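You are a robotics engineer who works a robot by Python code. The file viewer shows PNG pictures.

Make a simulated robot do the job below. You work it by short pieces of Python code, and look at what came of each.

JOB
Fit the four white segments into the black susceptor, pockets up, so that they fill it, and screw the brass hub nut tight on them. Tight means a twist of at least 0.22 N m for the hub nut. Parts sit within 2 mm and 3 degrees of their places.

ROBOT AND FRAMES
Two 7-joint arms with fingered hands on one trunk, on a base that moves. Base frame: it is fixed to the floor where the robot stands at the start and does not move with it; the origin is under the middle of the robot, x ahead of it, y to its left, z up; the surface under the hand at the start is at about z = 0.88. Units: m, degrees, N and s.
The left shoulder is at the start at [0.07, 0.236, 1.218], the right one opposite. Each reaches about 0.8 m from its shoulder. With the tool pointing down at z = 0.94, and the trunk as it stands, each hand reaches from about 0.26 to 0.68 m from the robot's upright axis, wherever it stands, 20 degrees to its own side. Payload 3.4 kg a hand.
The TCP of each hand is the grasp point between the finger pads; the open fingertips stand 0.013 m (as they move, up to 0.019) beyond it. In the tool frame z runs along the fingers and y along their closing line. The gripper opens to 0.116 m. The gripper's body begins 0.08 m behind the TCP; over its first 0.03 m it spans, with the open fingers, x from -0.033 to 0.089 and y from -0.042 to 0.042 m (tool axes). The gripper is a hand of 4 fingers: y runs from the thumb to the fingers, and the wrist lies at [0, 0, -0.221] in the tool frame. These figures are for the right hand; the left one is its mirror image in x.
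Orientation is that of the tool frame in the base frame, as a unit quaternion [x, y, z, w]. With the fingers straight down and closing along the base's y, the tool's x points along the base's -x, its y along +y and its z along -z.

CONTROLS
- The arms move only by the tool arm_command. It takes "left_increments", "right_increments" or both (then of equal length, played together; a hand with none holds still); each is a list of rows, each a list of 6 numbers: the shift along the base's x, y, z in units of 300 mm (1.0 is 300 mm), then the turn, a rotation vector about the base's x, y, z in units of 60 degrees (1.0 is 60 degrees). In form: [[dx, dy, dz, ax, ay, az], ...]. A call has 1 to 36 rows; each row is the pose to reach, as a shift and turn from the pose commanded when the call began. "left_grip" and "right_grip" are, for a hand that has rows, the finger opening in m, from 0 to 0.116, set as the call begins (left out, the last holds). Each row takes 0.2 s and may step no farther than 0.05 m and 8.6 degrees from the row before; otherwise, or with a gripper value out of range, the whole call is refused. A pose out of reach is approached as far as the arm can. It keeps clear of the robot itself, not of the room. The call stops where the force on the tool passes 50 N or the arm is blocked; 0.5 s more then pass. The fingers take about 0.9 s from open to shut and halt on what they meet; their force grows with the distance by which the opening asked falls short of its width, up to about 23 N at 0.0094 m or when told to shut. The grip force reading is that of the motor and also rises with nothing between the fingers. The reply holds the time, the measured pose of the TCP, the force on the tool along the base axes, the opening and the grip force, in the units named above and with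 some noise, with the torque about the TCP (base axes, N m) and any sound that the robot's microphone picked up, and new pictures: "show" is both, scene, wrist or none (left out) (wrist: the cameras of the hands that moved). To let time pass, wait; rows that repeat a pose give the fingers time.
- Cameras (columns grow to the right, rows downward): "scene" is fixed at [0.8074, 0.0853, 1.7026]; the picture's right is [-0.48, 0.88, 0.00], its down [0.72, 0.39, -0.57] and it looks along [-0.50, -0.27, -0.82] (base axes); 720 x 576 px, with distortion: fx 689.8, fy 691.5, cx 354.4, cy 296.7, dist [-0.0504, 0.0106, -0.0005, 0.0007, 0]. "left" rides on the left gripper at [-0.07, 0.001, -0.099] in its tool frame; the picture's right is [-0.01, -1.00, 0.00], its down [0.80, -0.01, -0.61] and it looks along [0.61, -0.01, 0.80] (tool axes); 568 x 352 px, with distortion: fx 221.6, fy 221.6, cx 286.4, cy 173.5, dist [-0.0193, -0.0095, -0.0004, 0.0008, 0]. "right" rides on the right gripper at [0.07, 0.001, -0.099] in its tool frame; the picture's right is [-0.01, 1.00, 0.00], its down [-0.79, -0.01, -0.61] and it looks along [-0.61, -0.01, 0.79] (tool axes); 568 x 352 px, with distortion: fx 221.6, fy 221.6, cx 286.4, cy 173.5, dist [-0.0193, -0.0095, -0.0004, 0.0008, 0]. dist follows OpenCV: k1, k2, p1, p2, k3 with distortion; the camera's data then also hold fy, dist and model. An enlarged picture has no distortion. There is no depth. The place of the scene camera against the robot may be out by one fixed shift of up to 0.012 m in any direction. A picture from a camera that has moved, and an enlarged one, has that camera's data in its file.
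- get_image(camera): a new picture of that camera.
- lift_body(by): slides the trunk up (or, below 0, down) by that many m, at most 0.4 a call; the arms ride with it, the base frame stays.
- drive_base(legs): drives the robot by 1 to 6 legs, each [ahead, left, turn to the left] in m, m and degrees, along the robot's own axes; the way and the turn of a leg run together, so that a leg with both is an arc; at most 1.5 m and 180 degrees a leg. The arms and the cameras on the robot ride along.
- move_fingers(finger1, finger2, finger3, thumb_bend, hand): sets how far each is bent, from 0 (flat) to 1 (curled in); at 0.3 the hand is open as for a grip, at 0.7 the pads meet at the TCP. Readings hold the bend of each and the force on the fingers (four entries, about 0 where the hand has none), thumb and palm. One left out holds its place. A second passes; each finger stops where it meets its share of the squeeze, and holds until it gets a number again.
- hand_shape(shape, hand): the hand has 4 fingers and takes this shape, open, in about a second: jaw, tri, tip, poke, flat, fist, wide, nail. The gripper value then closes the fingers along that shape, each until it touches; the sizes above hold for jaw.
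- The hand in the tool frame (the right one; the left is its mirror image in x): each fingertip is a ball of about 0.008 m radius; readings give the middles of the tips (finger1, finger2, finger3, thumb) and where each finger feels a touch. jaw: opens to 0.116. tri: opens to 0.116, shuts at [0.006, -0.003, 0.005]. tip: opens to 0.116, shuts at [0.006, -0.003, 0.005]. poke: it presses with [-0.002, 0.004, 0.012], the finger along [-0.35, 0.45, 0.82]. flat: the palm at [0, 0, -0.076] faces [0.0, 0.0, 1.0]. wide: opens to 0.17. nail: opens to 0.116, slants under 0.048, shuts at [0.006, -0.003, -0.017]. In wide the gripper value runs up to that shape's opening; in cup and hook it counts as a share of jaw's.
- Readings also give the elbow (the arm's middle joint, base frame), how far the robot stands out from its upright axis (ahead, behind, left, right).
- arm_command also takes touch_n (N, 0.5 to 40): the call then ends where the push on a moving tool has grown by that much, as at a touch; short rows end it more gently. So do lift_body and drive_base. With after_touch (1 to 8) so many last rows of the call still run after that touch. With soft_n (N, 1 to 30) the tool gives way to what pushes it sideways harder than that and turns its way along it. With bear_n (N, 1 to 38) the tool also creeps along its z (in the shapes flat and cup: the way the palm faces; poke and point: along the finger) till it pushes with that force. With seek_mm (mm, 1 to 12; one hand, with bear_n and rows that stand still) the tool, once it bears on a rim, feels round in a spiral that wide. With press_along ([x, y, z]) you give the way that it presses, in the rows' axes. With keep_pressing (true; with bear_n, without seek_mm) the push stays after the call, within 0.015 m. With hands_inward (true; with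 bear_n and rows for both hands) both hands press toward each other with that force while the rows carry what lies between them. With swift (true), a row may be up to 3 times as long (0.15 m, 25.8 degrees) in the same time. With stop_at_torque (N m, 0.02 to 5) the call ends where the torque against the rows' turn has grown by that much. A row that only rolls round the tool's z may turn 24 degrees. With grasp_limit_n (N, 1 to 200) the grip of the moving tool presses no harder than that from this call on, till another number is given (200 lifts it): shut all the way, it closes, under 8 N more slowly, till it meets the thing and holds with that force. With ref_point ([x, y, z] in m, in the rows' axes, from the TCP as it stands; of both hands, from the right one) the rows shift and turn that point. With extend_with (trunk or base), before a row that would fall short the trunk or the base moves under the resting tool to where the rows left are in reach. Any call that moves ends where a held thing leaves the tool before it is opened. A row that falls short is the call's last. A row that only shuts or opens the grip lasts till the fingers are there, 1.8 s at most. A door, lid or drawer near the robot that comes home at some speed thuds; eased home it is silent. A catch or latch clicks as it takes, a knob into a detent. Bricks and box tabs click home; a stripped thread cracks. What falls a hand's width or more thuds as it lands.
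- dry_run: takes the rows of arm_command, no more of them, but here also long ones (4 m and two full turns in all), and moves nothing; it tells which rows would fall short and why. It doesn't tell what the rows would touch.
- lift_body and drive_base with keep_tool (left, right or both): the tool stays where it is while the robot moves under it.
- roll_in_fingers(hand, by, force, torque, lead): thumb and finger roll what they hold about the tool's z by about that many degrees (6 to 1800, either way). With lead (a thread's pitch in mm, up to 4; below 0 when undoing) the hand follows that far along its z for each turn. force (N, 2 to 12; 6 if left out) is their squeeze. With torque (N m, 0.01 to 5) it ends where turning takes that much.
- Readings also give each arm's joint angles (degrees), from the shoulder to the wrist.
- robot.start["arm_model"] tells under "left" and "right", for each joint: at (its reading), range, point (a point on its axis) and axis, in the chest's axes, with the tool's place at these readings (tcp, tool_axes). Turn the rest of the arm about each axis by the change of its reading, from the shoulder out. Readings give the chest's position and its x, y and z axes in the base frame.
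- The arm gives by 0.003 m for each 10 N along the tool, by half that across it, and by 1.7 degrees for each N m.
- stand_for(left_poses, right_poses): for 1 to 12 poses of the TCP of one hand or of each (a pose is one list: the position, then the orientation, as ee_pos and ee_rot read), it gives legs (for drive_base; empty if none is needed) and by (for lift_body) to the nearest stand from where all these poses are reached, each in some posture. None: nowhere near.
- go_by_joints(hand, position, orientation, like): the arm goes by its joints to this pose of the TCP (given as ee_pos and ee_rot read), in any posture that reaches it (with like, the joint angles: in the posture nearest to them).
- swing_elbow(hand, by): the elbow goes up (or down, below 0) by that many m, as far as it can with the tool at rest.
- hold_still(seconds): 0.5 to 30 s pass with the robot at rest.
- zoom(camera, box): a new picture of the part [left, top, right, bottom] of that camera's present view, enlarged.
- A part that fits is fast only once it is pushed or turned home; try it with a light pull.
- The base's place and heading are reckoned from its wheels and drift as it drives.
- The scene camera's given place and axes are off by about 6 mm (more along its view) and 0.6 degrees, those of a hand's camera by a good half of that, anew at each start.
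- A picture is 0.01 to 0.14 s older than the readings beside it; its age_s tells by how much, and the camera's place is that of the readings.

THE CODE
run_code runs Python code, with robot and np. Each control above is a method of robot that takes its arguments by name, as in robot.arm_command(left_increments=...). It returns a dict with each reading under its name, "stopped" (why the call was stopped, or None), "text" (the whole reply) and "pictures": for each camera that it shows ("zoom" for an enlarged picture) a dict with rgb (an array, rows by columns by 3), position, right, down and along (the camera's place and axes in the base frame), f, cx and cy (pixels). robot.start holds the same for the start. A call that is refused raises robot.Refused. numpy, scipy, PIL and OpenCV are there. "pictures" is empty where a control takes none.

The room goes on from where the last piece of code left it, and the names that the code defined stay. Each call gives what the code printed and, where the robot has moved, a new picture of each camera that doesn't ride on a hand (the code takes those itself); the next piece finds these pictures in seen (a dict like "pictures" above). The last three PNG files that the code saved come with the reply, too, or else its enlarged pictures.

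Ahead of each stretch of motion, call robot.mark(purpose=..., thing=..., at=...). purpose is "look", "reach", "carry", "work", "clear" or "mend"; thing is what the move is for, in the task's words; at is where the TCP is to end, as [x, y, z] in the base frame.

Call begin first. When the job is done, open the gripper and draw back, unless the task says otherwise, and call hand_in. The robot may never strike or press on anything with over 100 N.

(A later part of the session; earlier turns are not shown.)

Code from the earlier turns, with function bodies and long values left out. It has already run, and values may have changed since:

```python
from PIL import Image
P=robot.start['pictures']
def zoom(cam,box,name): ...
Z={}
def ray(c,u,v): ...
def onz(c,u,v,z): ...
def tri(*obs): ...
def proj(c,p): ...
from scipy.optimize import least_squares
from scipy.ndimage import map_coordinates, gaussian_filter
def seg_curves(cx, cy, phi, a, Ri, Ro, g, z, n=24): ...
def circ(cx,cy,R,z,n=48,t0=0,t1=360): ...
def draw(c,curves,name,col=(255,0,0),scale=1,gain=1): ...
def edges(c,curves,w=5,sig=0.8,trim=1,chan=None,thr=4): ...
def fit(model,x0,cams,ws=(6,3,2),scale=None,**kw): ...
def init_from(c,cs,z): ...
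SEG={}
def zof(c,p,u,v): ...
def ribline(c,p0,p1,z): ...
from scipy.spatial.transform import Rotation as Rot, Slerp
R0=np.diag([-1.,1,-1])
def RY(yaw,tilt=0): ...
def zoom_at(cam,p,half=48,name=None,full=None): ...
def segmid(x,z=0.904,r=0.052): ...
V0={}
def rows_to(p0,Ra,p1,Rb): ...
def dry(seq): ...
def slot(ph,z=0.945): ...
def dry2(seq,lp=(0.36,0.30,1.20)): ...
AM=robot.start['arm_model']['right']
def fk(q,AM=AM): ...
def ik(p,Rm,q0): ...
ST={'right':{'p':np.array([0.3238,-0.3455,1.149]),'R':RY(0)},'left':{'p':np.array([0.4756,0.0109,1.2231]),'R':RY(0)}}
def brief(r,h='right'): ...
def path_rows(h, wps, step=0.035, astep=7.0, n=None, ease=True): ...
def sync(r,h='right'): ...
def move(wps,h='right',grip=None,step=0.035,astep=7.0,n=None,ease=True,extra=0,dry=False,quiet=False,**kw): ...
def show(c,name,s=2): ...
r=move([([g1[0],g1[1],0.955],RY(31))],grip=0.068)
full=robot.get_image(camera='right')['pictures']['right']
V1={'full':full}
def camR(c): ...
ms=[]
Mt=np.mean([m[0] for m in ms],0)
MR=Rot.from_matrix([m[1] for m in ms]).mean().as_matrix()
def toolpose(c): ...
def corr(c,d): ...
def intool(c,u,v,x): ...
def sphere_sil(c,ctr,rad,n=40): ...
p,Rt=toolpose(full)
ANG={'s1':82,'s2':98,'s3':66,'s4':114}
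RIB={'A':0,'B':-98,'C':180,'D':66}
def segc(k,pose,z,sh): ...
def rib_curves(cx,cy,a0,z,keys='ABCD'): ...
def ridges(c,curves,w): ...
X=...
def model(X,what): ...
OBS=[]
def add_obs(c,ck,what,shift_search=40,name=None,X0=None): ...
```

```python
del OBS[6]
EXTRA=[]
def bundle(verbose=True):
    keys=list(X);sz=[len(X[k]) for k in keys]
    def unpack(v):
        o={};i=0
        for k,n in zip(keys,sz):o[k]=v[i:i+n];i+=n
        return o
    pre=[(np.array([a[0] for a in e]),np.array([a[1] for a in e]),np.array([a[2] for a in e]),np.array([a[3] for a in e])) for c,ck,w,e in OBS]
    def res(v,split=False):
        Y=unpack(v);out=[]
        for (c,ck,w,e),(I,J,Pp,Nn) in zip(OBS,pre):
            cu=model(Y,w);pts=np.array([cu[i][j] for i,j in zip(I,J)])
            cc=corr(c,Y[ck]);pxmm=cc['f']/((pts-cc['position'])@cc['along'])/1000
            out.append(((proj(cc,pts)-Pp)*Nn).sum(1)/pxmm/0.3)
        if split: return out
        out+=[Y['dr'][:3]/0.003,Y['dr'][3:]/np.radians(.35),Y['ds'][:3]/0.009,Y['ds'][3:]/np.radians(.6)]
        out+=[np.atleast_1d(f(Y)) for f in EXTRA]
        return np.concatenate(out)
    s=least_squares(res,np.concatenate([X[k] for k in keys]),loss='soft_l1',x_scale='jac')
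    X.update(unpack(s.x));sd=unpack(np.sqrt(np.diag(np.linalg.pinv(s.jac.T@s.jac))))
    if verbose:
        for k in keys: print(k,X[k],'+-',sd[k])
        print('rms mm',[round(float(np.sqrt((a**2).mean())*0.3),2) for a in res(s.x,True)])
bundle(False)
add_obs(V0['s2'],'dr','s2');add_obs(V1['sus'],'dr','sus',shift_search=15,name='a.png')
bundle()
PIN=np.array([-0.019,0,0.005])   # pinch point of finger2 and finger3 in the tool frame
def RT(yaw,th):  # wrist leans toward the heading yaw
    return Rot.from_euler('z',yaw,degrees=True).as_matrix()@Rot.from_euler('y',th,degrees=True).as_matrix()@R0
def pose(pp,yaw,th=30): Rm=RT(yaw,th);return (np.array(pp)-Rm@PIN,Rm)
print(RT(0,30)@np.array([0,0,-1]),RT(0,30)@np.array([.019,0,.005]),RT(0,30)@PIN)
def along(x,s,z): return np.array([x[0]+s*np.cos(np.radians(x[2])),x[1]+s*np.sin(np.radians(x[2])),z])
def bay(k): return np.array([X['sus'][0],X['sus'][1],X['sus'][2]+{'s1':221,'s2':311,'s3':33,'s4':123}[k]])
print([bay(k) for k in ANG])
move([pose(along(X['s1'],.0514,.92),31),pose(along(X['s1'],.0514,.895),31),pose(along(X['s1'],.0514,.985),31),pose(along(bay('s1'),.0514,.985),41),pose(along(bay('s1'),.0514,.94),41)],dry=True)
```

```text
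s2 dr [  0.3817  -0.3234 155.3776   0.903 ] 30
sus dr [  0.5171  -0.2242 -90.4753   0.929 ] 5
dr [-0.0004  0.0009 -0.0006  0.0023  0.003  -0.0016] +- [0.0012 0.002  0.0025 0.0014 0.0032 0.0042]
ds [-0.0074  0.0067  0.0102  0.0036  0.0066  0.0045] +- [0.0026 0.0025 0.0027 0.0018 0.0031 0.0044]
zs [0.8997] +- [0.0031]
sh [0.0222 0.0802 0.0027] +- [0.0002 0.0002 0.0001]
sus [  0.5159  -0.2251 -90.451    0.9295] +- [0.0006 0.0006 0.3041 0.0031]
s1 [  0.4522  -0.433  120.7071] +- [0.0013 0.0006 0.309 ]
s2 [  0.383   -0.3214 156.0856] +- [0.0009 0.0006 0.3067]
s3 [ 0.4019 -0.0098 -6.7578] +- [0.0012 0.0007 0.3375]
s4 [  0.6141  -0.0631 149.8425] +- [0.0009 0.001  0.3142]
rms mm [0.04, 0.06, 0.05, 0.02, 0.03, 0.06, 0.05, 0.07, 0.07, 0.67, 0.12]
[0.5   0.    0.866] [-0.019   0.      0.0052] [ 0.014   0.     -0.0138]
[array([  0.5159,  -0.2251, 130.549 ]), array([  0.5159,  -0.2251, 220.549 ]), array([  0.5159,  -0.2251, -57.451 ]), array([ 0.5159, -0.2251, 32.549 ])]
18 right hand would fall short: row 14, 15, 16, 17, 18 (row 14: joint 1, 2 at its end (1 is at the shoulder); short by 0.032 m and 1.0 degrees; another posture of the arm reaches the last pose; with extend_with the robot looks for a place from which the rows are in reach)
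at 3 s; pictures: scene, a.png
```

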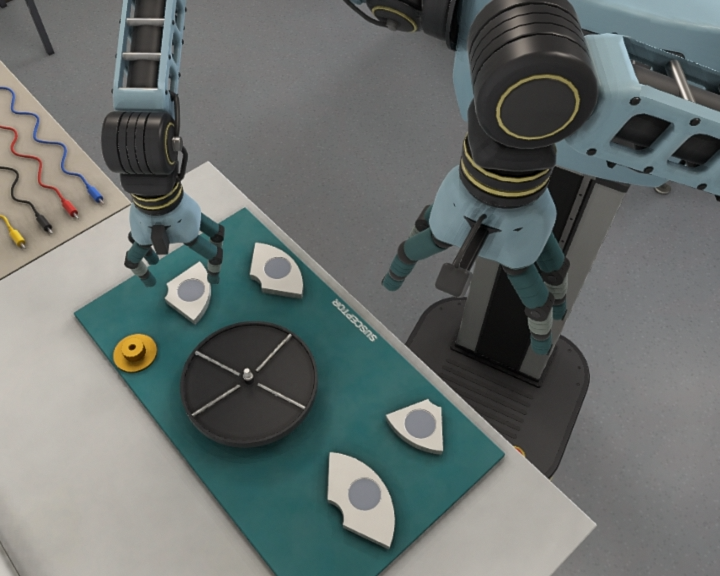

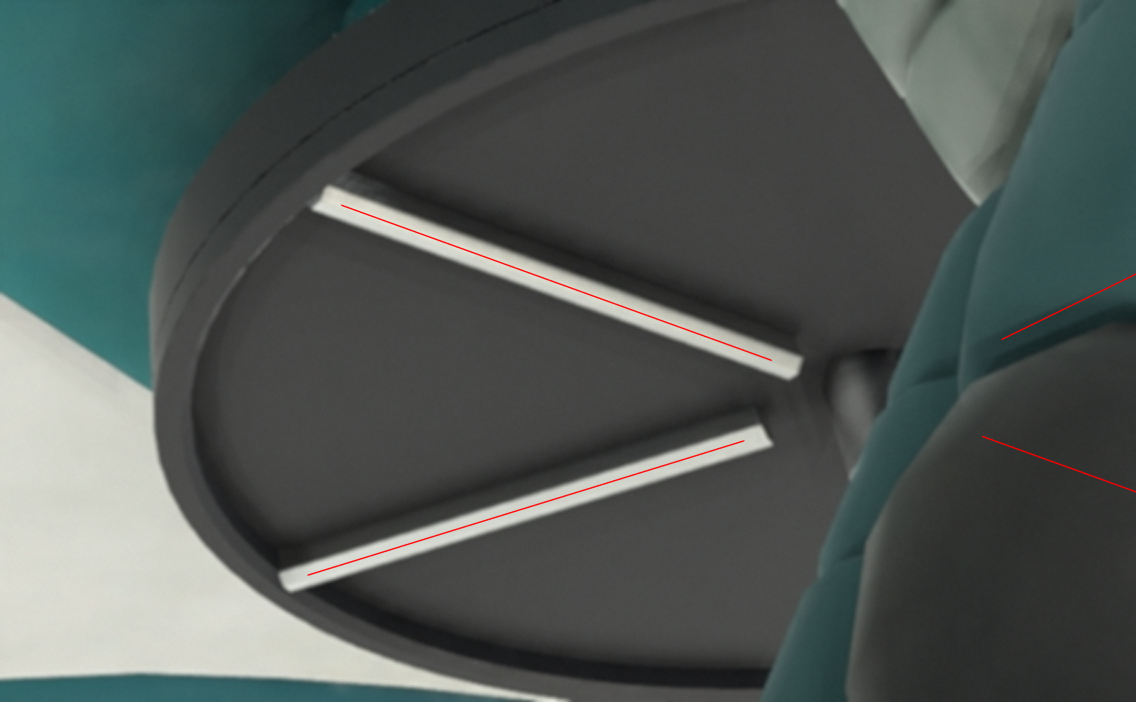

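```python
del OBS[9]
bundle(False)
print(r['right_elbow'],r['chest position'])
qn=np.array(r['right_joint angles']);print(fk(qn)[0],fk(qn)[2][3])
def ik_e(p,Rm,ez,q0):
    lo,hi=np.array(AM['range']).T;lo=lo.copy();hi=hi.copy();lo[6]=-720;hi[6]=720
    def res(q):
        a,b,pts=fk(q);return np.r_[(a-p)*1000,np.degrees(Rot.from_matrix(b@Rm.T).as_rotvec())*5,(pts[3][2]-ez)*100]
    s=least_squares(res,np.clip(q0,lo+.1,hi-.1),bounds=(lo,hi),max_nfev=60);return s.x,np.abs(s.fun[:6]).max(),fk(s.x)[2][3]
q=qn.copy()
for ez in (1.25,1.22,1.19,1.16,1.13,1.10):
    q,e,el=ik_e(ST['right']['p'],ST['right']['R'],ez,q);print(ez,np.round(q),round(e,1),el)
KP=[('s1',X['s1'],.897,31),('b1',bay('s1'),.94,41),('s2',X['s2'],.897,66),('b2',bay('s2'),.94,131),('s3',X['s3'],.897,263),('b3',bay('s3'),.94,213),('s4',X['s4'],.897,240),('b4',bay('s4'),.94,123)]
for ez in (1.15,1.20):
  for nm,x,z_,y in KP:
    p,Rm=pose(along(x,.0514,z_),y);q,e,el=ik_e(p,Rm,ez,np.array([50,40,-50,90,-110,95,130-y]));print(nm,np.round(q),round(e,1),el)
```

```text
[0.1604, -0.486, 1.3] [0.0038, -0.002, 1.2172]
[ 0.4235 -0.39    0.9558] [ 0.16   -0.4835  1.299 ]
1.25 [-53. 103.  41. 108. -86.  76.  86.] 0.0 [ 0.1488 -0.4981  1.25  ]
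1.22 [-66. 101.  56. 108. -89.  79.  86.] 0.1 [ 0.1459 -0.5004  1.2344]
1.19 [-66. 101.  56. 108. -89.  79.  86.] 0.2 [ 0.1457 -0.5005  1.2343]
1.16 [-66. 101.  56. 108. -89.  79.  86.] 0.3 [ 0.1454 -0.5006  1.2342]
1.13 [-66. 101.  56. 108. -89.  79.  86.] 0.4 [ 0.1452 -0.5006  1.2341]
1.1 [-66. 101.  56. 108. -89.  79.  86.] 0.5 [ 0.145  -0.5007  1.234 ]
s1 [  64.   57.  -75.   85. -105.  112.   86.] 0.0 [ 0.2296 -0.4504  1.15  ]
b1 [ 80.  24. -88.  71. -95. 115.  96.] 0.2 [ 0.3281 -0.3231  1.1747]
s2 [  63.   62.  -83.  123. -112.  113.   85.] 0.0 [ 0.2103 -0.4635  1.15  ]
b2 [  67.   53.  -77.  116. -133.  101.   18.] 0.0 [ 0.2441 -0.4388  1.15  ]
s3 [  73.   37.  -91.  102.  -95.   54. -110.] 0.0 [ 0.2976 -0.3762  1.15  ]
b3 [  56.   64.  -62.  102. -105.   61.  -88.] 0.0 [ 0.1973 -0.4709  1.15  ]
s4 [  74.   28.  -88.   80.  -98.   53. -100.] 0.0 [ 0.3159 -0.3409  1.15  ]
b4 [  73.   30.  -80.   87. -133.  101.   19.] 0.0 [ 0.3116 -0.3504  1.15  ]
s1 [  86.   57. -106.   85.  -92.  101.   87.] 0.0 [ 0.2428 -0.4502  1.2   ]
b1 [ 87.  24. -99.  71. -86. 109.  96.] 0.0 [ 0.3316 -0.3216  1.2   ]
s2 [  87.   60. -109.  123. -104.  103.   89.] 0.0 [ 0.2289 -0.4606  1.2   ]
b2 [  86.   54.  -98.  116. -125.   92.   24.] 0.0 [ 0.2548 -0.4399  1.2   ]
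s3 [  88.   35. -108.  102.  -85.   43. -110.] 0.0 [ 0.3108 -0.3693  1.2   ]
b3 [ 83.  66. -95. 102. -97.  50. -86.] 0.0 [ 0.2056 -0.4754  1.2   ]
s4 [  88.   27. -108.   80.  -83.   41. -100.] 0.0 [ 0.327  -0.3345  1.2   ]
b4 [  87.   31.  -98.   87. -119.   93.   26.] 0.0 [ 0.3201 -0.351   1.2   ]
at 3 s; pictures: none, as the robot has not moved
```

```python
p,Rm=pose(along(X['s1'],.0514,.93),31);qt,e,el=ik_e(p,Rm,1.18,np.array([70,50,-80,90,-100,105,86]));print(qt)
for f in np.linspace(0,1,9):
    a,b,pts=fk(qn+f*(qt-qn));print(f,a,b[:,2],pts[3])
def pose1(pp,yaw,th=30):
    Rm=RT(yaw,-th);return (np.array(pp)-Rm@np.array([0.019,0,0.005]),Rm)
A=[pose1(along(X['s1'],.0514,.895),31),pose1(along(X['s1'],.0514,.985),31),pose1(along(bay('s1'),.0514,.985),41),pose1(along(bay('s1'),.0514,.94),41),pose1(along(bay('s1'),.0514,.985),41)]
move(A,dry=True)
for ps in (pose,pose1):
    B=[ps(along(X['s2'],.0514,.96),66),ps(along(X['s2'],.0514,.895),66),ps(along(X['s2'],.0514,.985),66),ps(along(bay('s2'),.0514,.985),131),ps(along(bay('s2'),.0514,.94),131)]
    move(A+B,dry=True,step=0.08,astep=15)
```

```text
[ 75.7507  59.0386 -85.2699  87.2462 -98.2571 112.1958  87.1758]
0.0 [ 0.4235 -0.39    0.9558] [ 0.0015 -0.0033 -1.    ] [ 0.16   -0.4835  1.299 ]
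0.125 [ 0.4001 -0.4465  0.9582] [-0.0322 -0.0223 -0.9992] [ 0.1262 -0.4976  1.2837]
0.25 [ 0.3747 -0.475   0.9468] [-0.0859  0.0056 -0.9963] [ 0.104  -0.5065  1.2575]
0.375 [ 0.3567 -0.4786  0.9274] [-0.151   0.056  -0.9869] [ 0.0965 -0.5101  1.2259]
0.5 [ 0.3503 -0.4641  0.9082] [-0.2244  0.098  -0.9696] [ 0.1045 -0.5084  1.195 ]
0.625 [ 0.3552 -0.4406  0.8965] [-0.3017  0.1014 -0.948 ] [ 0.1265 -0.5016  1.1711]
0.75 [ 0.3691 -0.4172  0.8968] [-0.372   0.0449 -0.9271] [ 0.1586 -0.4903  1.1589]
0.875 [ 0.3895 -0.4009  0.9119] [-0.4188 -0.0782 -0.9047] [ 0.1955 -0.4749  1.1615]
1.0 [ 0.4144 -0.3957  0.9438] [-0.4286 -0.2575 -0.866 ] [ 0.2315 -0.4563  1.18  ]
19 every row is in reach
22 every row is in reach
20 every row is in reach
at 3 s; pictures: scene
```

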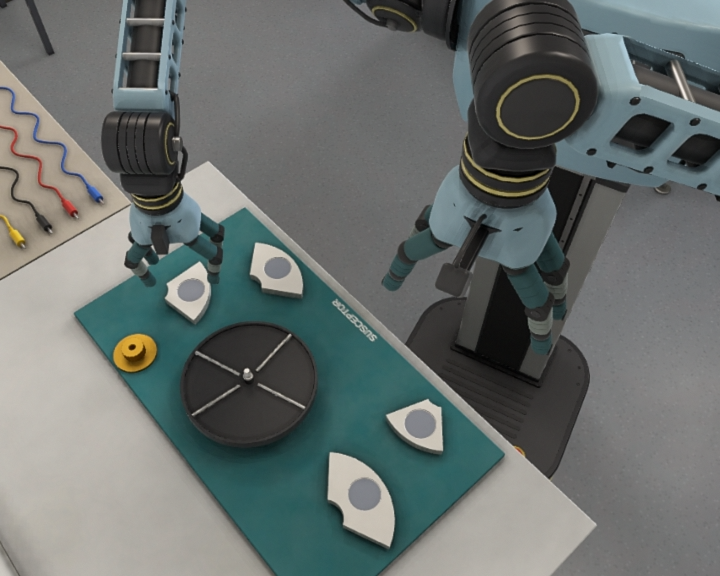

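```python
PF=np.array([0.019,0,0.005]);TH=35
def pose1(pp,yaw,th=TH):
    Rm=RT(yaw,-th);return (np.array(pp)-Rm@PF,Rm)
yaw1=X['s1'][2]-90-2.9
tgt=pose1(along(X['s1'],.0512,.916),yaw1)
robot.mark(purpose='reach',thing='white segment (82 degrees)',at=[float(v) for v in pose1(along(X['s1'],.0512,.897),yaw1)[0]])
r=move([tgt],astep=6.5)
print(tgt[0])
full=robot.get_image(camera='right')['pictures']['right'];show(full,'a.png')
V2={'s1':zoom_at('right',along(X['s1'],.055,.9),140,None,full),'full':full}
add_obs(V2['s1'],'dr','s1',name='b.png')
bundle()
zoom('scene',[110,200,270,340],'c.png');
```

```text
t 5.9 stop None pos [0.4377, -0.3833, 0.9306] yaw 27.93 z-axis [ 0.5036  0.2686 -0.8211] F [0.6, 0.6, 0.1] M [0.04, -0.02, -0.03]
  open 0.069 gf 0.0 ff [0.0, 0.0, 0.1, 0.0, 0.0, 0.1] bend [0.47, 0.47, 0.47, 0.46] 
  tips [[0.019, 0.0418, 0.0051], [-0.0191, 0.0417, 0.0048], [-0.0183, -0.0418, 0.0056], [0.0191, -0.0412, 0.0054]] 
  q [-31.0, 57.0, 28.3, 119.3, -106.9, 64.1, 71.1]
  > right joints allow a turn about the tool's z of: [140.0, -240.0]
[ 0.4377 -0.3828  0.931 ]
numpy/_core/fromnumeric.py:3860: RuntimeWarning: Mean of empty slice.
  return _methods._mean(a, axis=axis, dtype=dtype,
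numpy/_core/_methods.py:144: RuntimeWarning: invalid value encountered in scalar divide
  ret = ret.dtype.type(ret / rcount)
s1 dr [   0.2728   -0.415  1039.5661    0.9379] 0
Traceback (most recent call last):
  File "code19", line 13, in <module>
    bundle()
    ~~~~~~^^
  File "code16", line 21, in bundle
    s=least_squares(res,np.concatenate([X[k] for k in keys]),loss='soft_l1',x_scale='jac')
  File "code16", line 15, in res
    cc=corr(c,Y[ck]);pxmm=cc['f']/((pts-cc['position'])@cc['along'])/1000
                                    ~~~^~~~~~~~~~~~~~~
ValueError: operands could not be broadcast together with shapes (0,) (3,)
at 6 s; pictures: scene, a.png, b.png
```

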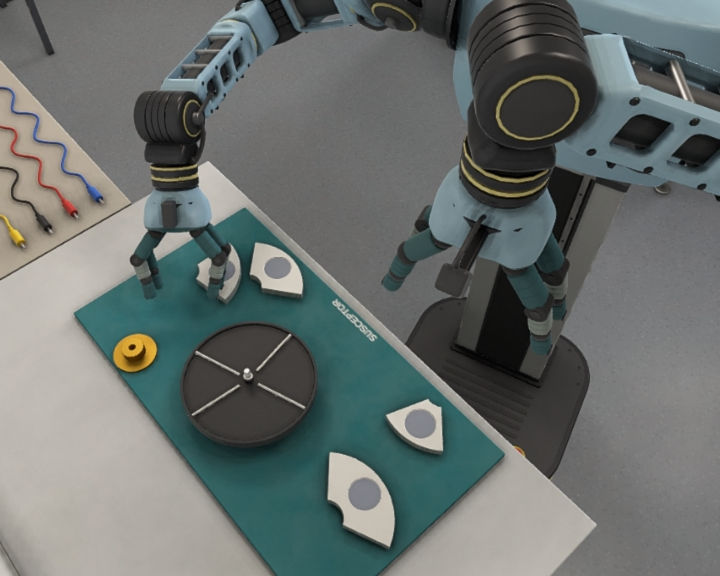

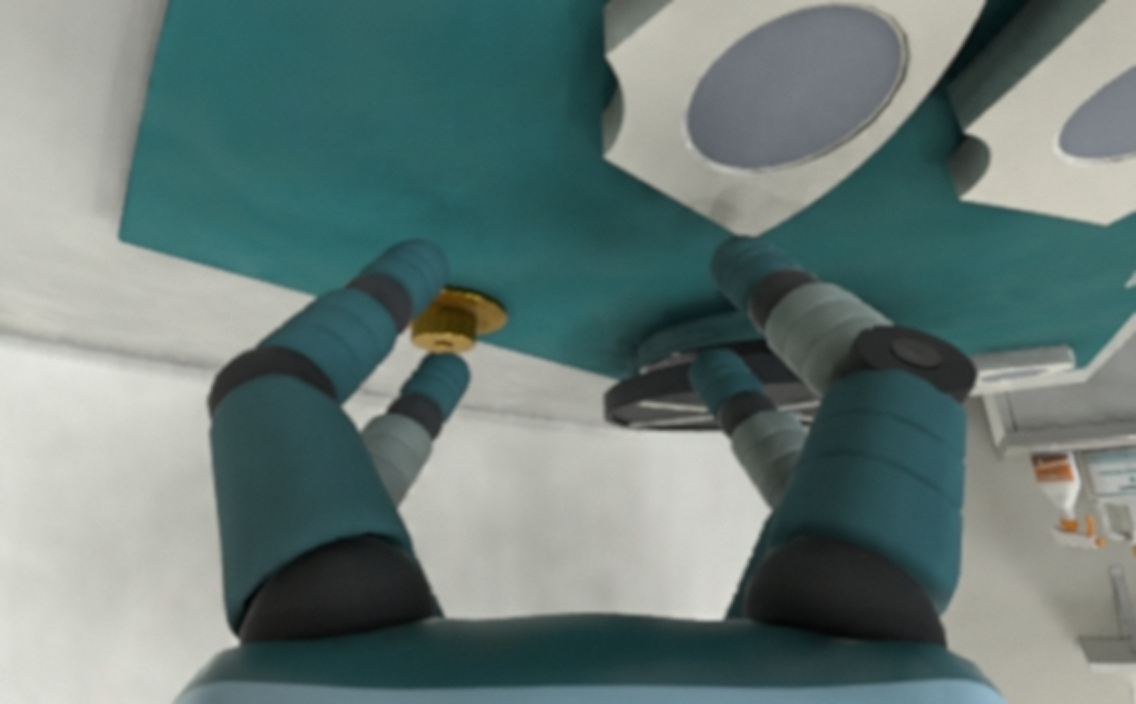

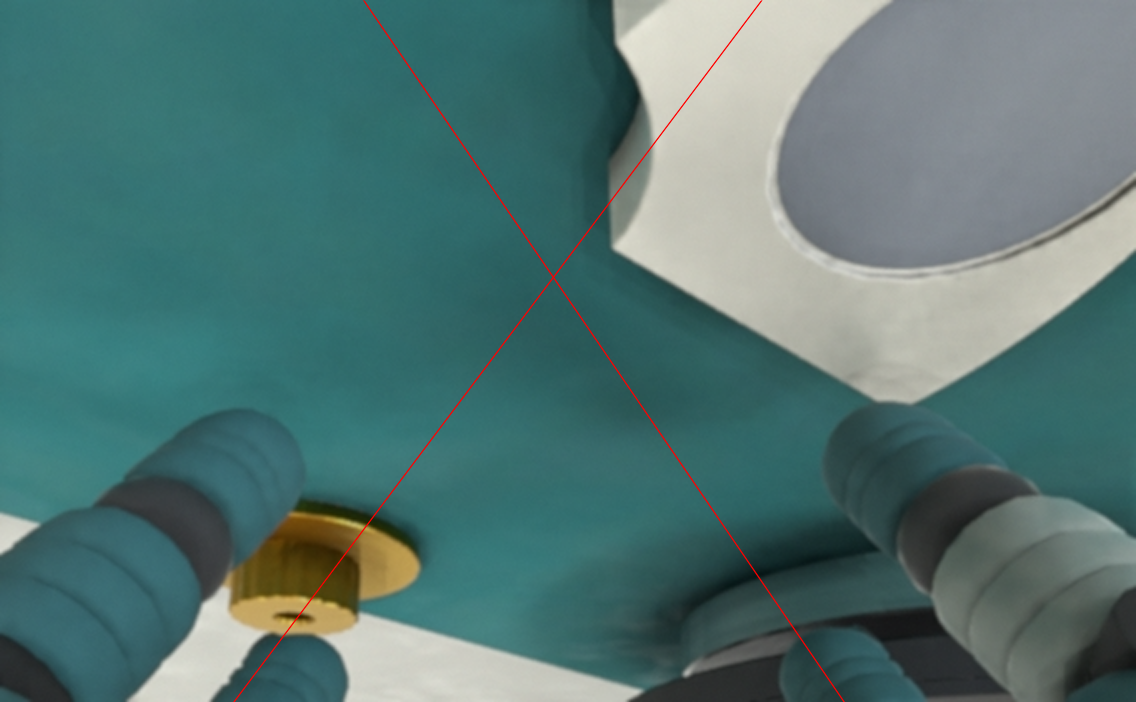

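```python
print(r['text'])
OBS.pop()
zs_=zoom('scene',[170,215,330,335],'a.png')
draw(corr(zs_,X['ds']),model(X,'s2')+model(X,'s1'),'a.png')
cc=corr(full,X['dr'])
i1,i2,o2=[onz(cc,u/2,v/2,X['zs'][0]) for u,v in [(606,55),(604,157),(748,236)]]
print(i1,i2,o2)
d=(o2-i2)[:2];ph=np.degrees(np.arctan2(d[1],d[0]))+41
m=(i1+i2)[:2]/2-0.0184*np.array([np.cos(np.radians(ph)),np.sin(np.radians(ph))])
print(m,ph)
X['s1b']=np.r_[m,ph];ANG['s1b']=82
V2['s1b']=zoom('right',[280,0,530,155],'b.png')
add_obs(V2['s1b'],'dr','s1b',name='b.png')
draw(cc,model(X,'s2')+model(X,'s1b')+model(X,'sus'),'c.png',scale=2)
```

```text
time_s: 5.9
left_ee_pos: [0.4756, 0.0111, 1.2232]
left_ee_rot: [0.0, 1.0, 0.001, -0.001]
left_wrist_force: [-0.2, 0.7, 0.7]
left_moment: [0.01, 0.0, 0.0]
left_opening: 0.116
left_gripper_force: 0.0
left_shape: jaw
left_bend: [0.3, 0.3, 0.3, 0.3]
left_finger forces: [0.1, 0.0, 0.1, 0.0, 0.1, 0.0]
left_fingertips: [[-0.0194, 0.0662, 0.005], [0.0189, 0.0662, 0.0049], [0.0191, -0.0662, 0.0055], [-0.0196, -0.0659, 0.0051]]
left_joint angles: [114.4, 9.0, -82.2, 67.0, -71.4, 109.5, -27.2]
left_elbow: [0.317, 0.252, 1.3333]
right_ee_pos: [0.4377, -0.3833, 0.9306]
right_ee_rot: [-0.23, 0.926, 0.073, 0.29]
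right_wrist_force: [0.6, 0.6, 0.1]
right_moment: [0.04, -0.02, -0.03]
right_opening: 0.069
right_gripper_force: 0.0
right_shape: tri
right_bend: [0.47, 0.47, 0.47, 0.46]
right_finger forces: [0.0, 0.0, 0.1, 0.0, 0.0, 0.1]
right_fingertips: [[0.019, 0.0418, 0.0051], [-0.0191, 0.0417, 0.0048], [-0.0183, -0.0418, 0.0056], [0.0191, -0.0412, 0.0054]]
right_joint angles: [-31.0, 57.0, 28.3, 119.3, -106.9, 64.1, 71.1]
right_elbow: [0.0223, -0.4702, 1.0864]
right joints allow a turn about the tool's z of: [140.0, -240.0]
trunk travel left (down, up): [-0.725, 0.215]
robot x, y, heading: [0.0021, -0.0032, 0.0]
stands out: [0.57, 0.263, 0.318, 0.543]
chest position: [0.0029, -0.0013, 1.2199]
chest axes: [[1.0, 0.0, -0.0021], [0.0, 1.0, 0.0014], [0.0021, -0.0014, 1.0]]
a.png (579, 720, 3) 3088.8 829.3 386.5
[ 0.3829 -0.4041  0.9   ] [ 0.4047 -0.3911  0.9   ] [ 0.4131 -0.3348  0.9   ]
[ 0.4037 -0.4131] 122.49708891533801
b.png (351, 568, 3) 456.1 17.6 389.0
s1b dr [  0.4021  -0.4142 120.9015   0.9016] 38
at 6 s; pictures: a.png, b.png, c.png
```

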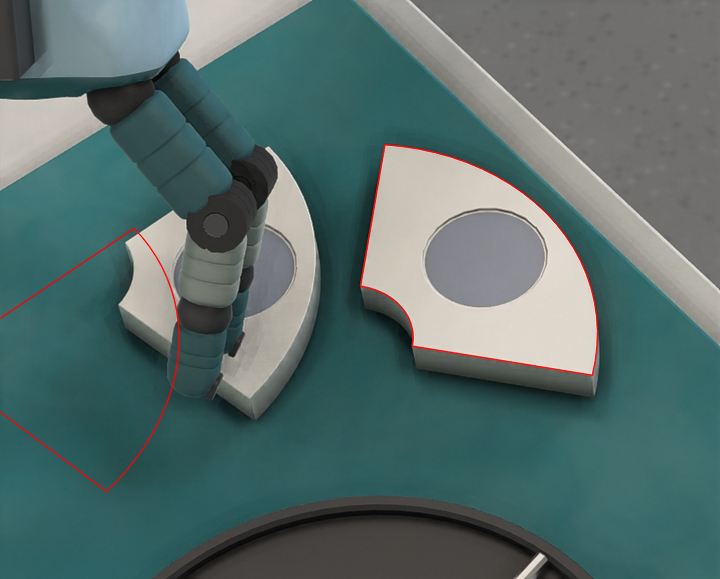

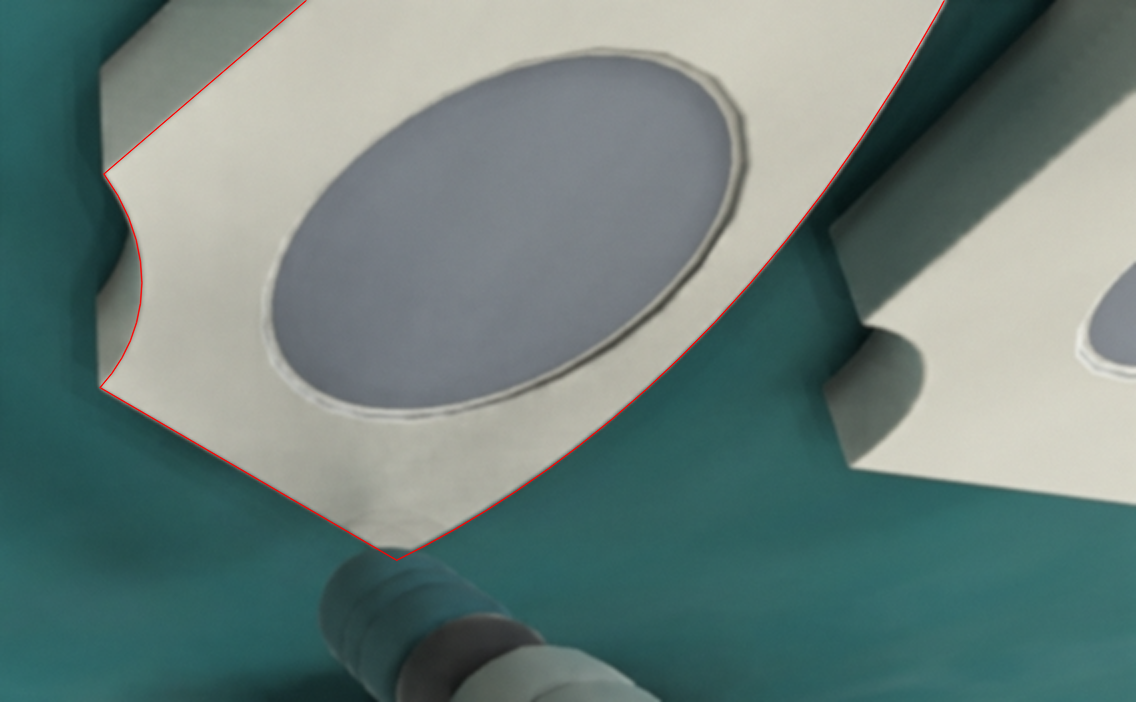

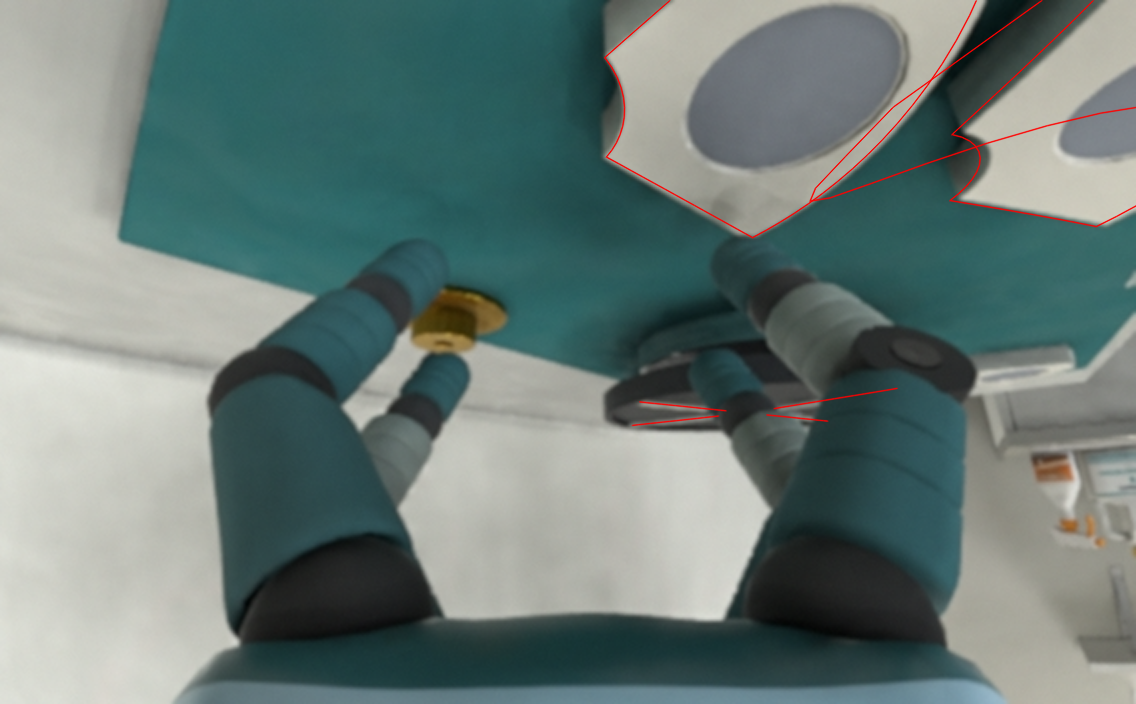

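```python
def add_fixed(c,ck,what,ws=(8,4,2),name=None,freez=True):
    cc=corr(c,X[ck]);zz=X['zs'][0]
    m=lambda y:segc(what,y[:3],zz,X['sh'])
    x,med,n=fit(m,X[what],[cc],ws=ws);cu=m(x);e=edges(cc,cu,w=2)
    uv=[proj(cc,q) for q in cu];e=[a for a in e if abs((uv[a[0]][a[1]]-a[2])@a[3])<0.8]
    print(what,x,len(e))
    if name: draw(cc,cu,name,scale=2)
    OBS.append((c,ck,what,e))
V2['s2']=zoom('right',[450,30,568,130],'b.png')
add_fixed(V2['s2'],'dr','s2',ws=(16,8,4,2),name='a.png')
add_fixed(zs_,'ds','s1b',name='b.png')
bundle()
yaw2=X['s2'][2]-90-2.9
rows,_,_=path_rows('right',[(ST['right']['p']+[0,0,0.03],ST['right']['R']),pose1(along(X['s2'],.0512,.95),yaw2)])
d=robot.dry_run(right_increments=rows);print(d)
```

```text
b.png (351, 568, 3) 667.1 -439.9 483.5
s2 [  0.3821  -0.3189 156.2487] 27
s1b [  0.4036  -0.4138 120.6779] 46
dr [-0.0043 -0.0053  0.0001 -0.0081  0.0018 -0.0016] +- [0.001  0.0006 0.0004 0.0015 0.0017 0.0025]
ds [-0.0102  0.0052  0.0128  0.0018  0.0058  0.0032] +- [0.0017 0.0017 0.0023 0.0018 0.0021 0.0028]
zs [0.8956] +- [0.0004]
sh [0.0223 0.0803 0.0026] +- [0.0002 0.0003 0.0001]
sus [  0.516   -0.229  -90.2971   0.9264] +- [0.0006 0.0006 0.1847 0.0004]
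s1 [  0.4521  -0.4377 120.6659] +- [0.0008 0.0007 0.1889]
s2 [  0.3828  -0.3258 156.2937] +- [0.0006 0.0007 0.1932]
s3 [ 0.4011 -0.0136 -6.6541] +- [0.0009 0.001  0.2373]
s4 [  0.6137  -0.0667 149.9442] +- [0.0009 0.0009 0.2024]
s1b [  0.4031  -0.4185 120.8199] +- [0.0008 0.0007 0.213 ]
rms mm [0.07, 0.09, 0.05, 0.05, 0.05, 0.22, 0.09, 0.23, 0.14, 0.71, 0.23, 0.28, 0.14]
{'stopped': None, 'text': 'every row is in reach\nright fingertips at the last pose, as now bent (base frame): [[0.298, -0.287, 0.95], [0.312, -0.259, 0.972], [0.387, -0.296, 0.972], [0.373, -0.324, 0.95]]', 'every row is in reach': '', 'right fingertips at the last pose, as now bent (base frame)': [[0.298, -0.287, 0.95], [0.312, -0.259, 0.972], [0.387, -0.296, 0.972], [0.373, -0.324, 0.95]], 'pictures': {}}
at 6 s; pictures: scene, a.png, b.png
```

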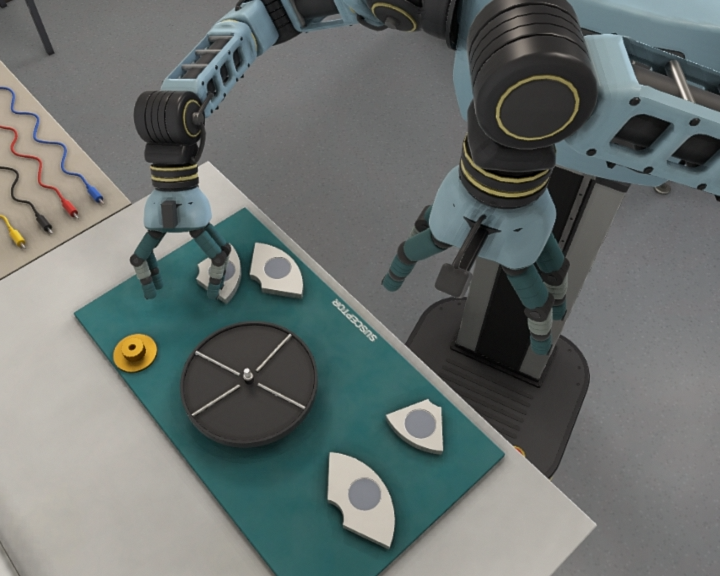

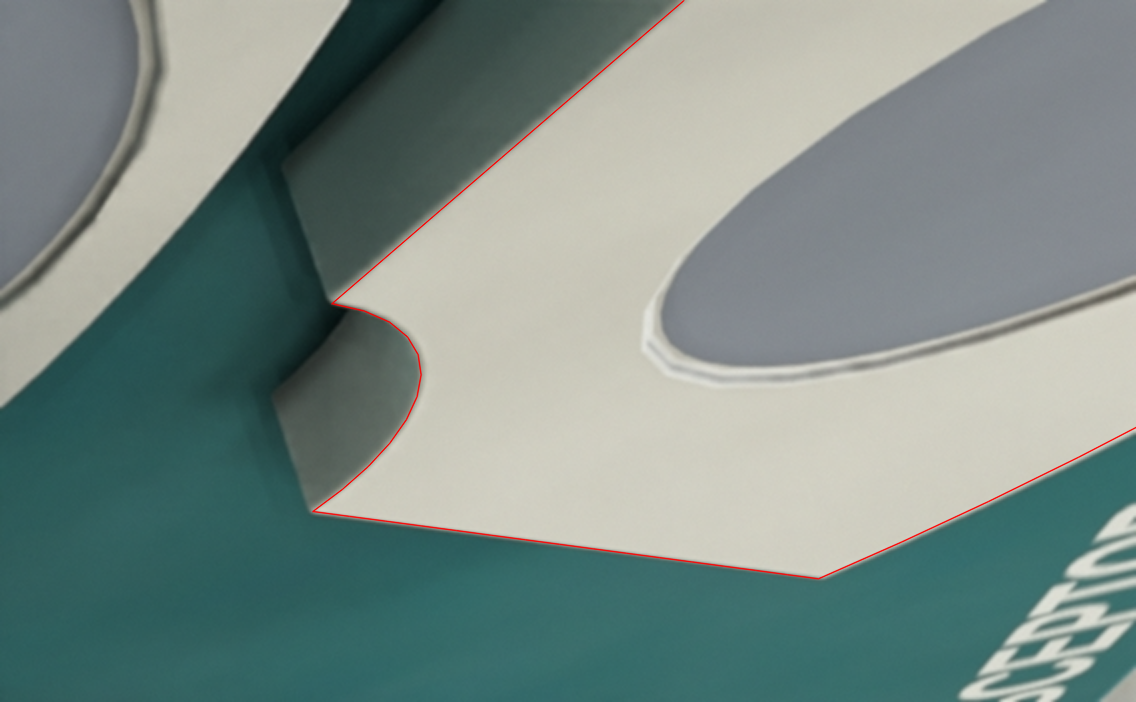

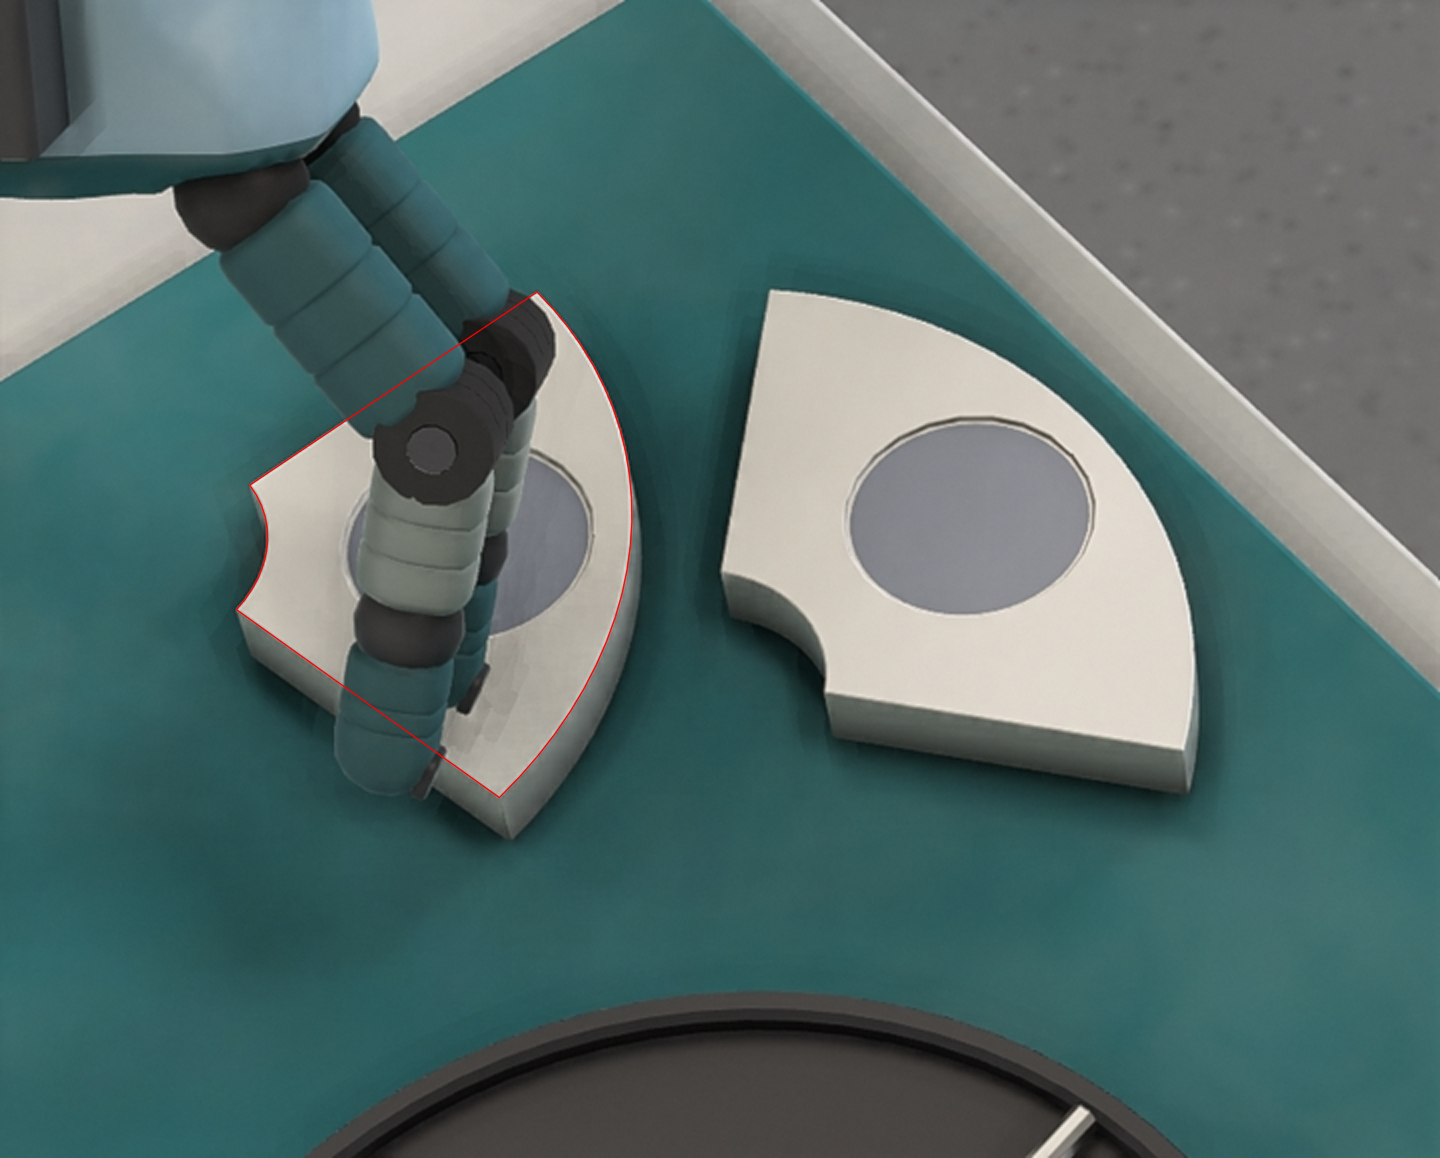

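```python
p,Rt=toolpose(full)
TIPZ=[]
tips=np.array([[.019,.0417,.005],[-.019,.0417,.005],[-.019,-.0417,.005],[.019,-.0417,.005]])
ims=[]
for t in tips:
    z_=zoom_at('right',p+Rt@t,48,None,full);TIPZ.append(z_)
    draw(z_,[sphere_sil(z_,p+Rt@t,0.008)],'t.png',gain=1.5);ims.append(np.array(Image.open('t.png')))
Image.fromarray(np.vstack([np.hstack([ims[3],ims[0]]),np.hstack([ims[2],ims[1]])])).save('a.png')
```

```text
at 6 s; pictures: t.png, a.png
```

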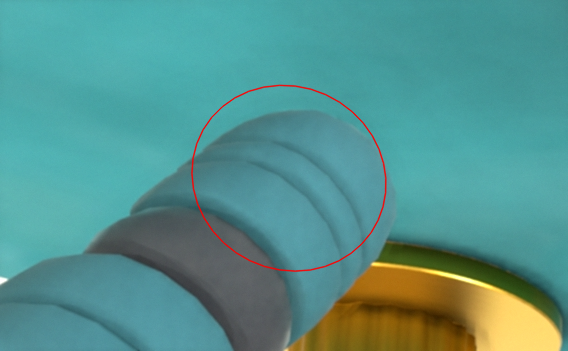

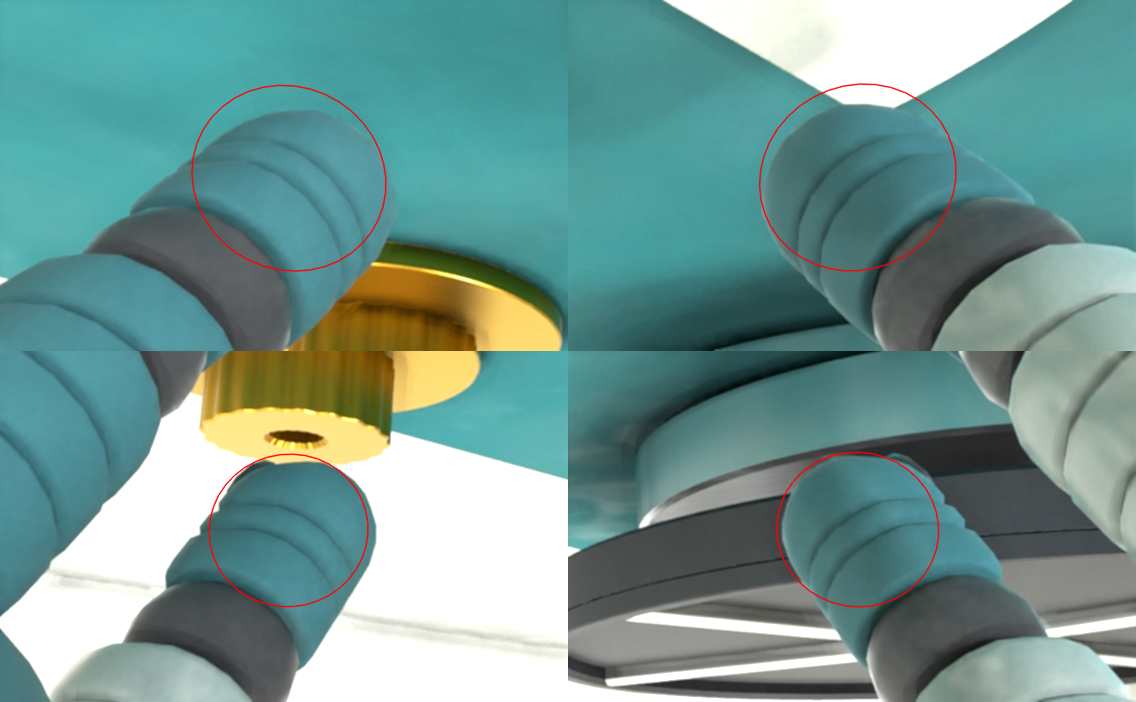

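```python
def vkey(c):
    k='v%d_%d_%d'%tuple(np.round(np.array(c['position'])*200).astype(int))
    if k not in X: X[k]=np.zeros(6)
    return k
def camof(c,ck,Y=None):
    Y=Y or X
    if ck=='ds': return corr(c,Y['ds'])
    k=vkey(c);return corr(c,Y['dr']+(Y[k] if k in Y else 0))
# fingertip silhouettes (outline points read from the enlarged pictures)
def tip_edges(z_,t,rad):
    ctr=p_+Rt_@t;cu=sphere_sil(z_,ctr,rad,n=49);return cu
p_,Rt_=toolpose(full)
TIPPTS={3:[(250,120),(280,112),(310,111),(340,118),(365,137),(384,165),(394,195)],
0:[(905-568,109),(870-568,104),(835-568,107),(800-568,124),(776-568,151),(765-568,185),(770-568,215)],
2:[(285,463-351),(310,462-351),(340,471-351),(362,492-351),(374,520-351),(372,545-351)],
1:[(875-568,455-351),(850-568,454-351),(820-568,465-351),(795-568,488-351),(783-568,520-351),(788-568,550-351)]}
X['rt']=np.array([0.0075])
def tipres(Y):
    out=[]
    for i,pts in TIPPTS.items():
        cc=corr(TIPZ[i],Y['dr']);ctr=p_+Rt_@tips[i]
        for u,v in pts:
            o,d=ray(cc,u,v);out.append((np.linalg.norm(np.cross(ctr-o,d))-Y['rt'][0])/0.0006)
    return np.r_[out,(Y['rt'][0]-0.008)/0.0005]
EXTRA=[tipres]
def bundle(verbose=True):
    for c,ck,w,e in OBS:
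        if ck=='dr': vkey(c)
    keys=list(X);sz=[len(X[k]) for k in keys]
    def unpack(v):
        o={};i=0
        for k,n in zip(keys,sz):o[k]=v[i:i+n];i+=n
        return o
    pre=[(np.array([a[0] for a in e]),np.array([a[1] for a in e]),np.array([a[2] for a in e]),np.array([a[3] for a in e])) for c,ck,w,e in OBS]
    def res(v,split=False):
        Y=unpack(v);out=[];mem={}
        for (c,ck,w,e),(I,J,Pp,Nn) in zip(OBS,pre):
            if w not in mem: mem[w]=model(Y,w)
            cu=mem[w];pts=np.array([cu[i][j] for i,j in zip(I,J)])
            cc=camof(c,ck,Y);pxmm=cc['f']/((pts-cc['position'])@cc['along'])/1000
            out.append(((proj(cc,pts)-Pp)*Nn).sum(1)/pxmm/(0.6 if w=='sus' else 0.3))
        if split: return out
        out+=[Y['dr'][:3]/0.003,Y['dr'][3:]/np.radians(.35),Y['ds'][:3]/0.009,Y['ds'][3:]/np.radians(.6)]
        for k in keys:
            if k[0]=='v': out+=[Y[k][:3]/0.0006,Y[k][3:]/np.radians(.12)]
        out+=[np.atleast_1d(f(Y)) for f in EXTRA]
        return np.concatenate(out)
    s=least_squares(res,np.concatenate([X[k] for k in keys]),loss='soft_l1',f_scale=2,x_scale='jac',max_nfev=25)
    X.update(unpack(s.x));sd=unpack(np.sqrt(np.diag(np.linalg.pinv(s.jac.T@s.jac))))
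    if verbose:
        for k in keys: print(k,X[k],'+-',sd[k])
        print('rms',[round(float(np.sqrt((a**2).mean())*0.3),2) for a in res(s.x,True)]);print(tipres(X)*.6)
del OBS[9]
bundle()
```

```text
dr [-0.0006 -0.0006 -0.0022 -0.0007 -0.0008  0.0029] +- [0.0004 0.0005 0.0007 0.0021 0.0024 0.0024]
ds [-0.0105  0.0058  0.008   0.0039  0.0099  0.0083] +- [0.0024 0.002  0.0031 0.0018 0.0023 0.0028]
zs [0.9002] +- [0.0009]
sh [0.0222 0.0803 0.0027] +- [0.0002 0.0003 0.0001]
sus [  0.515   -0.2268 -90.7268   0.9298] +- [0.001  0.0009 0.2072 0.0009]
s1 [  0.4502  -0.4345 120.4239] +- [0.0008 0.0006 0.1986]
s2 [  0.3813  -0.3223 155.9138] +- [0.0007 0.0006 0.2019]
s3 [ 0.4019 -0.0101 -7.043 ] +- [0.0013 0.0014 0.2411]
s4 [  0.6143  -0.0646 149.5484] +- [0.0015 0.0015 0.2091]
s1b [  0.4011  -0.4154 120.4355] +- [0.0007 0.0005 0.2213]
rt [0.0075] +- [0.0002]
v51_-69_249 [-0.     -0.0002 -0.0002  0.0012  0.     -0.0006] +- [0.0005 0.0005 0.0006 0.0017 0.0016 0.0017]
v73_-85_210 [ 0.0002 -0.0002 -0.0006  0.0011  0.0019 -0.0011] +- [0.0004 0.0005 0.0005 0.0018 0.0017 0.0016]
v67_-87_194 [-0.0002 -0.      0.001  -0.001  -0.0019  0.001 ] +- [0.0004 0.0005 0.0006 0.002  0.002  0.0016]
rms [0.03, 0.04, 0.04, 0.03, 0.02, 0.03, 0.03, 0.05, 0.04, 0.05, 0.07, 0.03]
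[-0.0464 -0.4578 -0.5259 -0.367  -0.4252 -0.3597  0.0135  0.1871 -0.2732
 -0.2685 -0.1769 -0.085  -0.0388 -0.2001  0.3004  0.2333  0.2596  0.1111
  0.0703 -0.1634  0.741   0.6492  0.3561  0.1652  0.0175 -0.2649 -0.572 ]
at 6 s; pictures: none, as the robot has not moved
```

```python
def add_obs(c,ck,what,ws=(12,6,3,2),name=None,freez=False,x0=None):
    cc=camof(c,ck)
    if what=='sus':
        x=X['sus'].copy()
        for w in (ws[0],5,2):
            e=ridges(cc,rib_curves(*x),w)
            if len(e)<8: print('too few');return
            f=lambda y:np.array([(proj(cc,rib_curves(*y,x[3])[i])[j]-p)@n for i,j,p,n in e]+[(y[k]-X['sus'][k])*(100 if k<2 else .1) for k in range(3)])
            x[:3]=least_squares(f,x[:3],loss='soft_l1',x_scale=[.001,.001,1]).x
        e=ridges(cc,rib_curves(*x),2);cu=rib_curves(*x)
    else:
        zz=X['zs'][0]
        x,med,n=fit(lambda y:segc(what,y[:3],zz,X['sh']),X[what] if x0 is None else x0,[cc],ws=ws[:2])
        m=lambda y:segc(what,y[:3],y[3],X['sh'])
        x,med,n=fit(m,np.r_[x,zz],[cc],ws=ws[1:]);cu=m(x);e=edges(cc,cu,w=2)
        uv=[proj(cc,q) for q in cu];e=[a for a in e if abs((uv[a[0]][a[1]]-a[2])@a[3])<0.8]
    print(what,ck,x,len(e))
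    if name: draw(cc,cu,name,scale=2)
    if len(e)>=15: OBS.append((c,ck,what,e))
    return x
yaw2=X['s2'][2]-90-2.9
a=along(X['s1'],.0512,.955);b=along(X['s2'],.0512,.93)
robot.mark(purpose='reach',thing='white segment (98 degrees)',at=[float(v) for v in pose1(along(X['s2'],.0512,.897),yaw2)[0]])
r=move([pose1(a*[1,1,0]*.9+b*[1,1,0]*.1+[0,0,.96],yaw1+4),pose1(a*[1,1,0]*.15+b*[1,1,0]*.85+[0,0,.965],yaw2-3),pose1(b,yaw2)],step=0.028,astep=6)
full=robot.get_image(camera='right')['pictures']['right'];show(full,'a.png')
V3={'s2':zoom_at('right',along(X['s2'],.05,.9),140,None,full),'full':full}
add_obs(V3['s2'],'dr','s2',name='b.png')
zoom('scene',[180,190,340,330],'c.png');
```

```text
t 8.5 stop None pos [0.3409, -0.29, 0.9446] yaw 63.11 z-axis [ 0.2585  0.5122 -0.8191] F [-0.4, -0.5, 0.2] M [0.0, 0.01, -0.01]
  open 0.069 gf 0.1 ff [0.0, 0.0, 0.0, 0.1, 0.0, 0.1] bend [0.47, 0.47, 0.47, 0.46] 
  tips [[0.019, 0.0418, 0.0051], [-0.0191, 0.0417, 0.0048], [-0.0183, -0.0418, 0.0056], [0.0191, -0.0412, 0.0054]] 
  q [-39.7, 50.4, 35.3, 133.1, -93.7, 77.8, 42.1]
  > right joints allow a turn about the tool's z of: [130.0, -210.0]
s2 dr [  0.3803  -0.3239 155.9582   0.8997] 46
c.png (579, 720, 3) 2845.8 751.1 441.0
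at 8 s; pictures: scene, a.png, b.png, c.png
```

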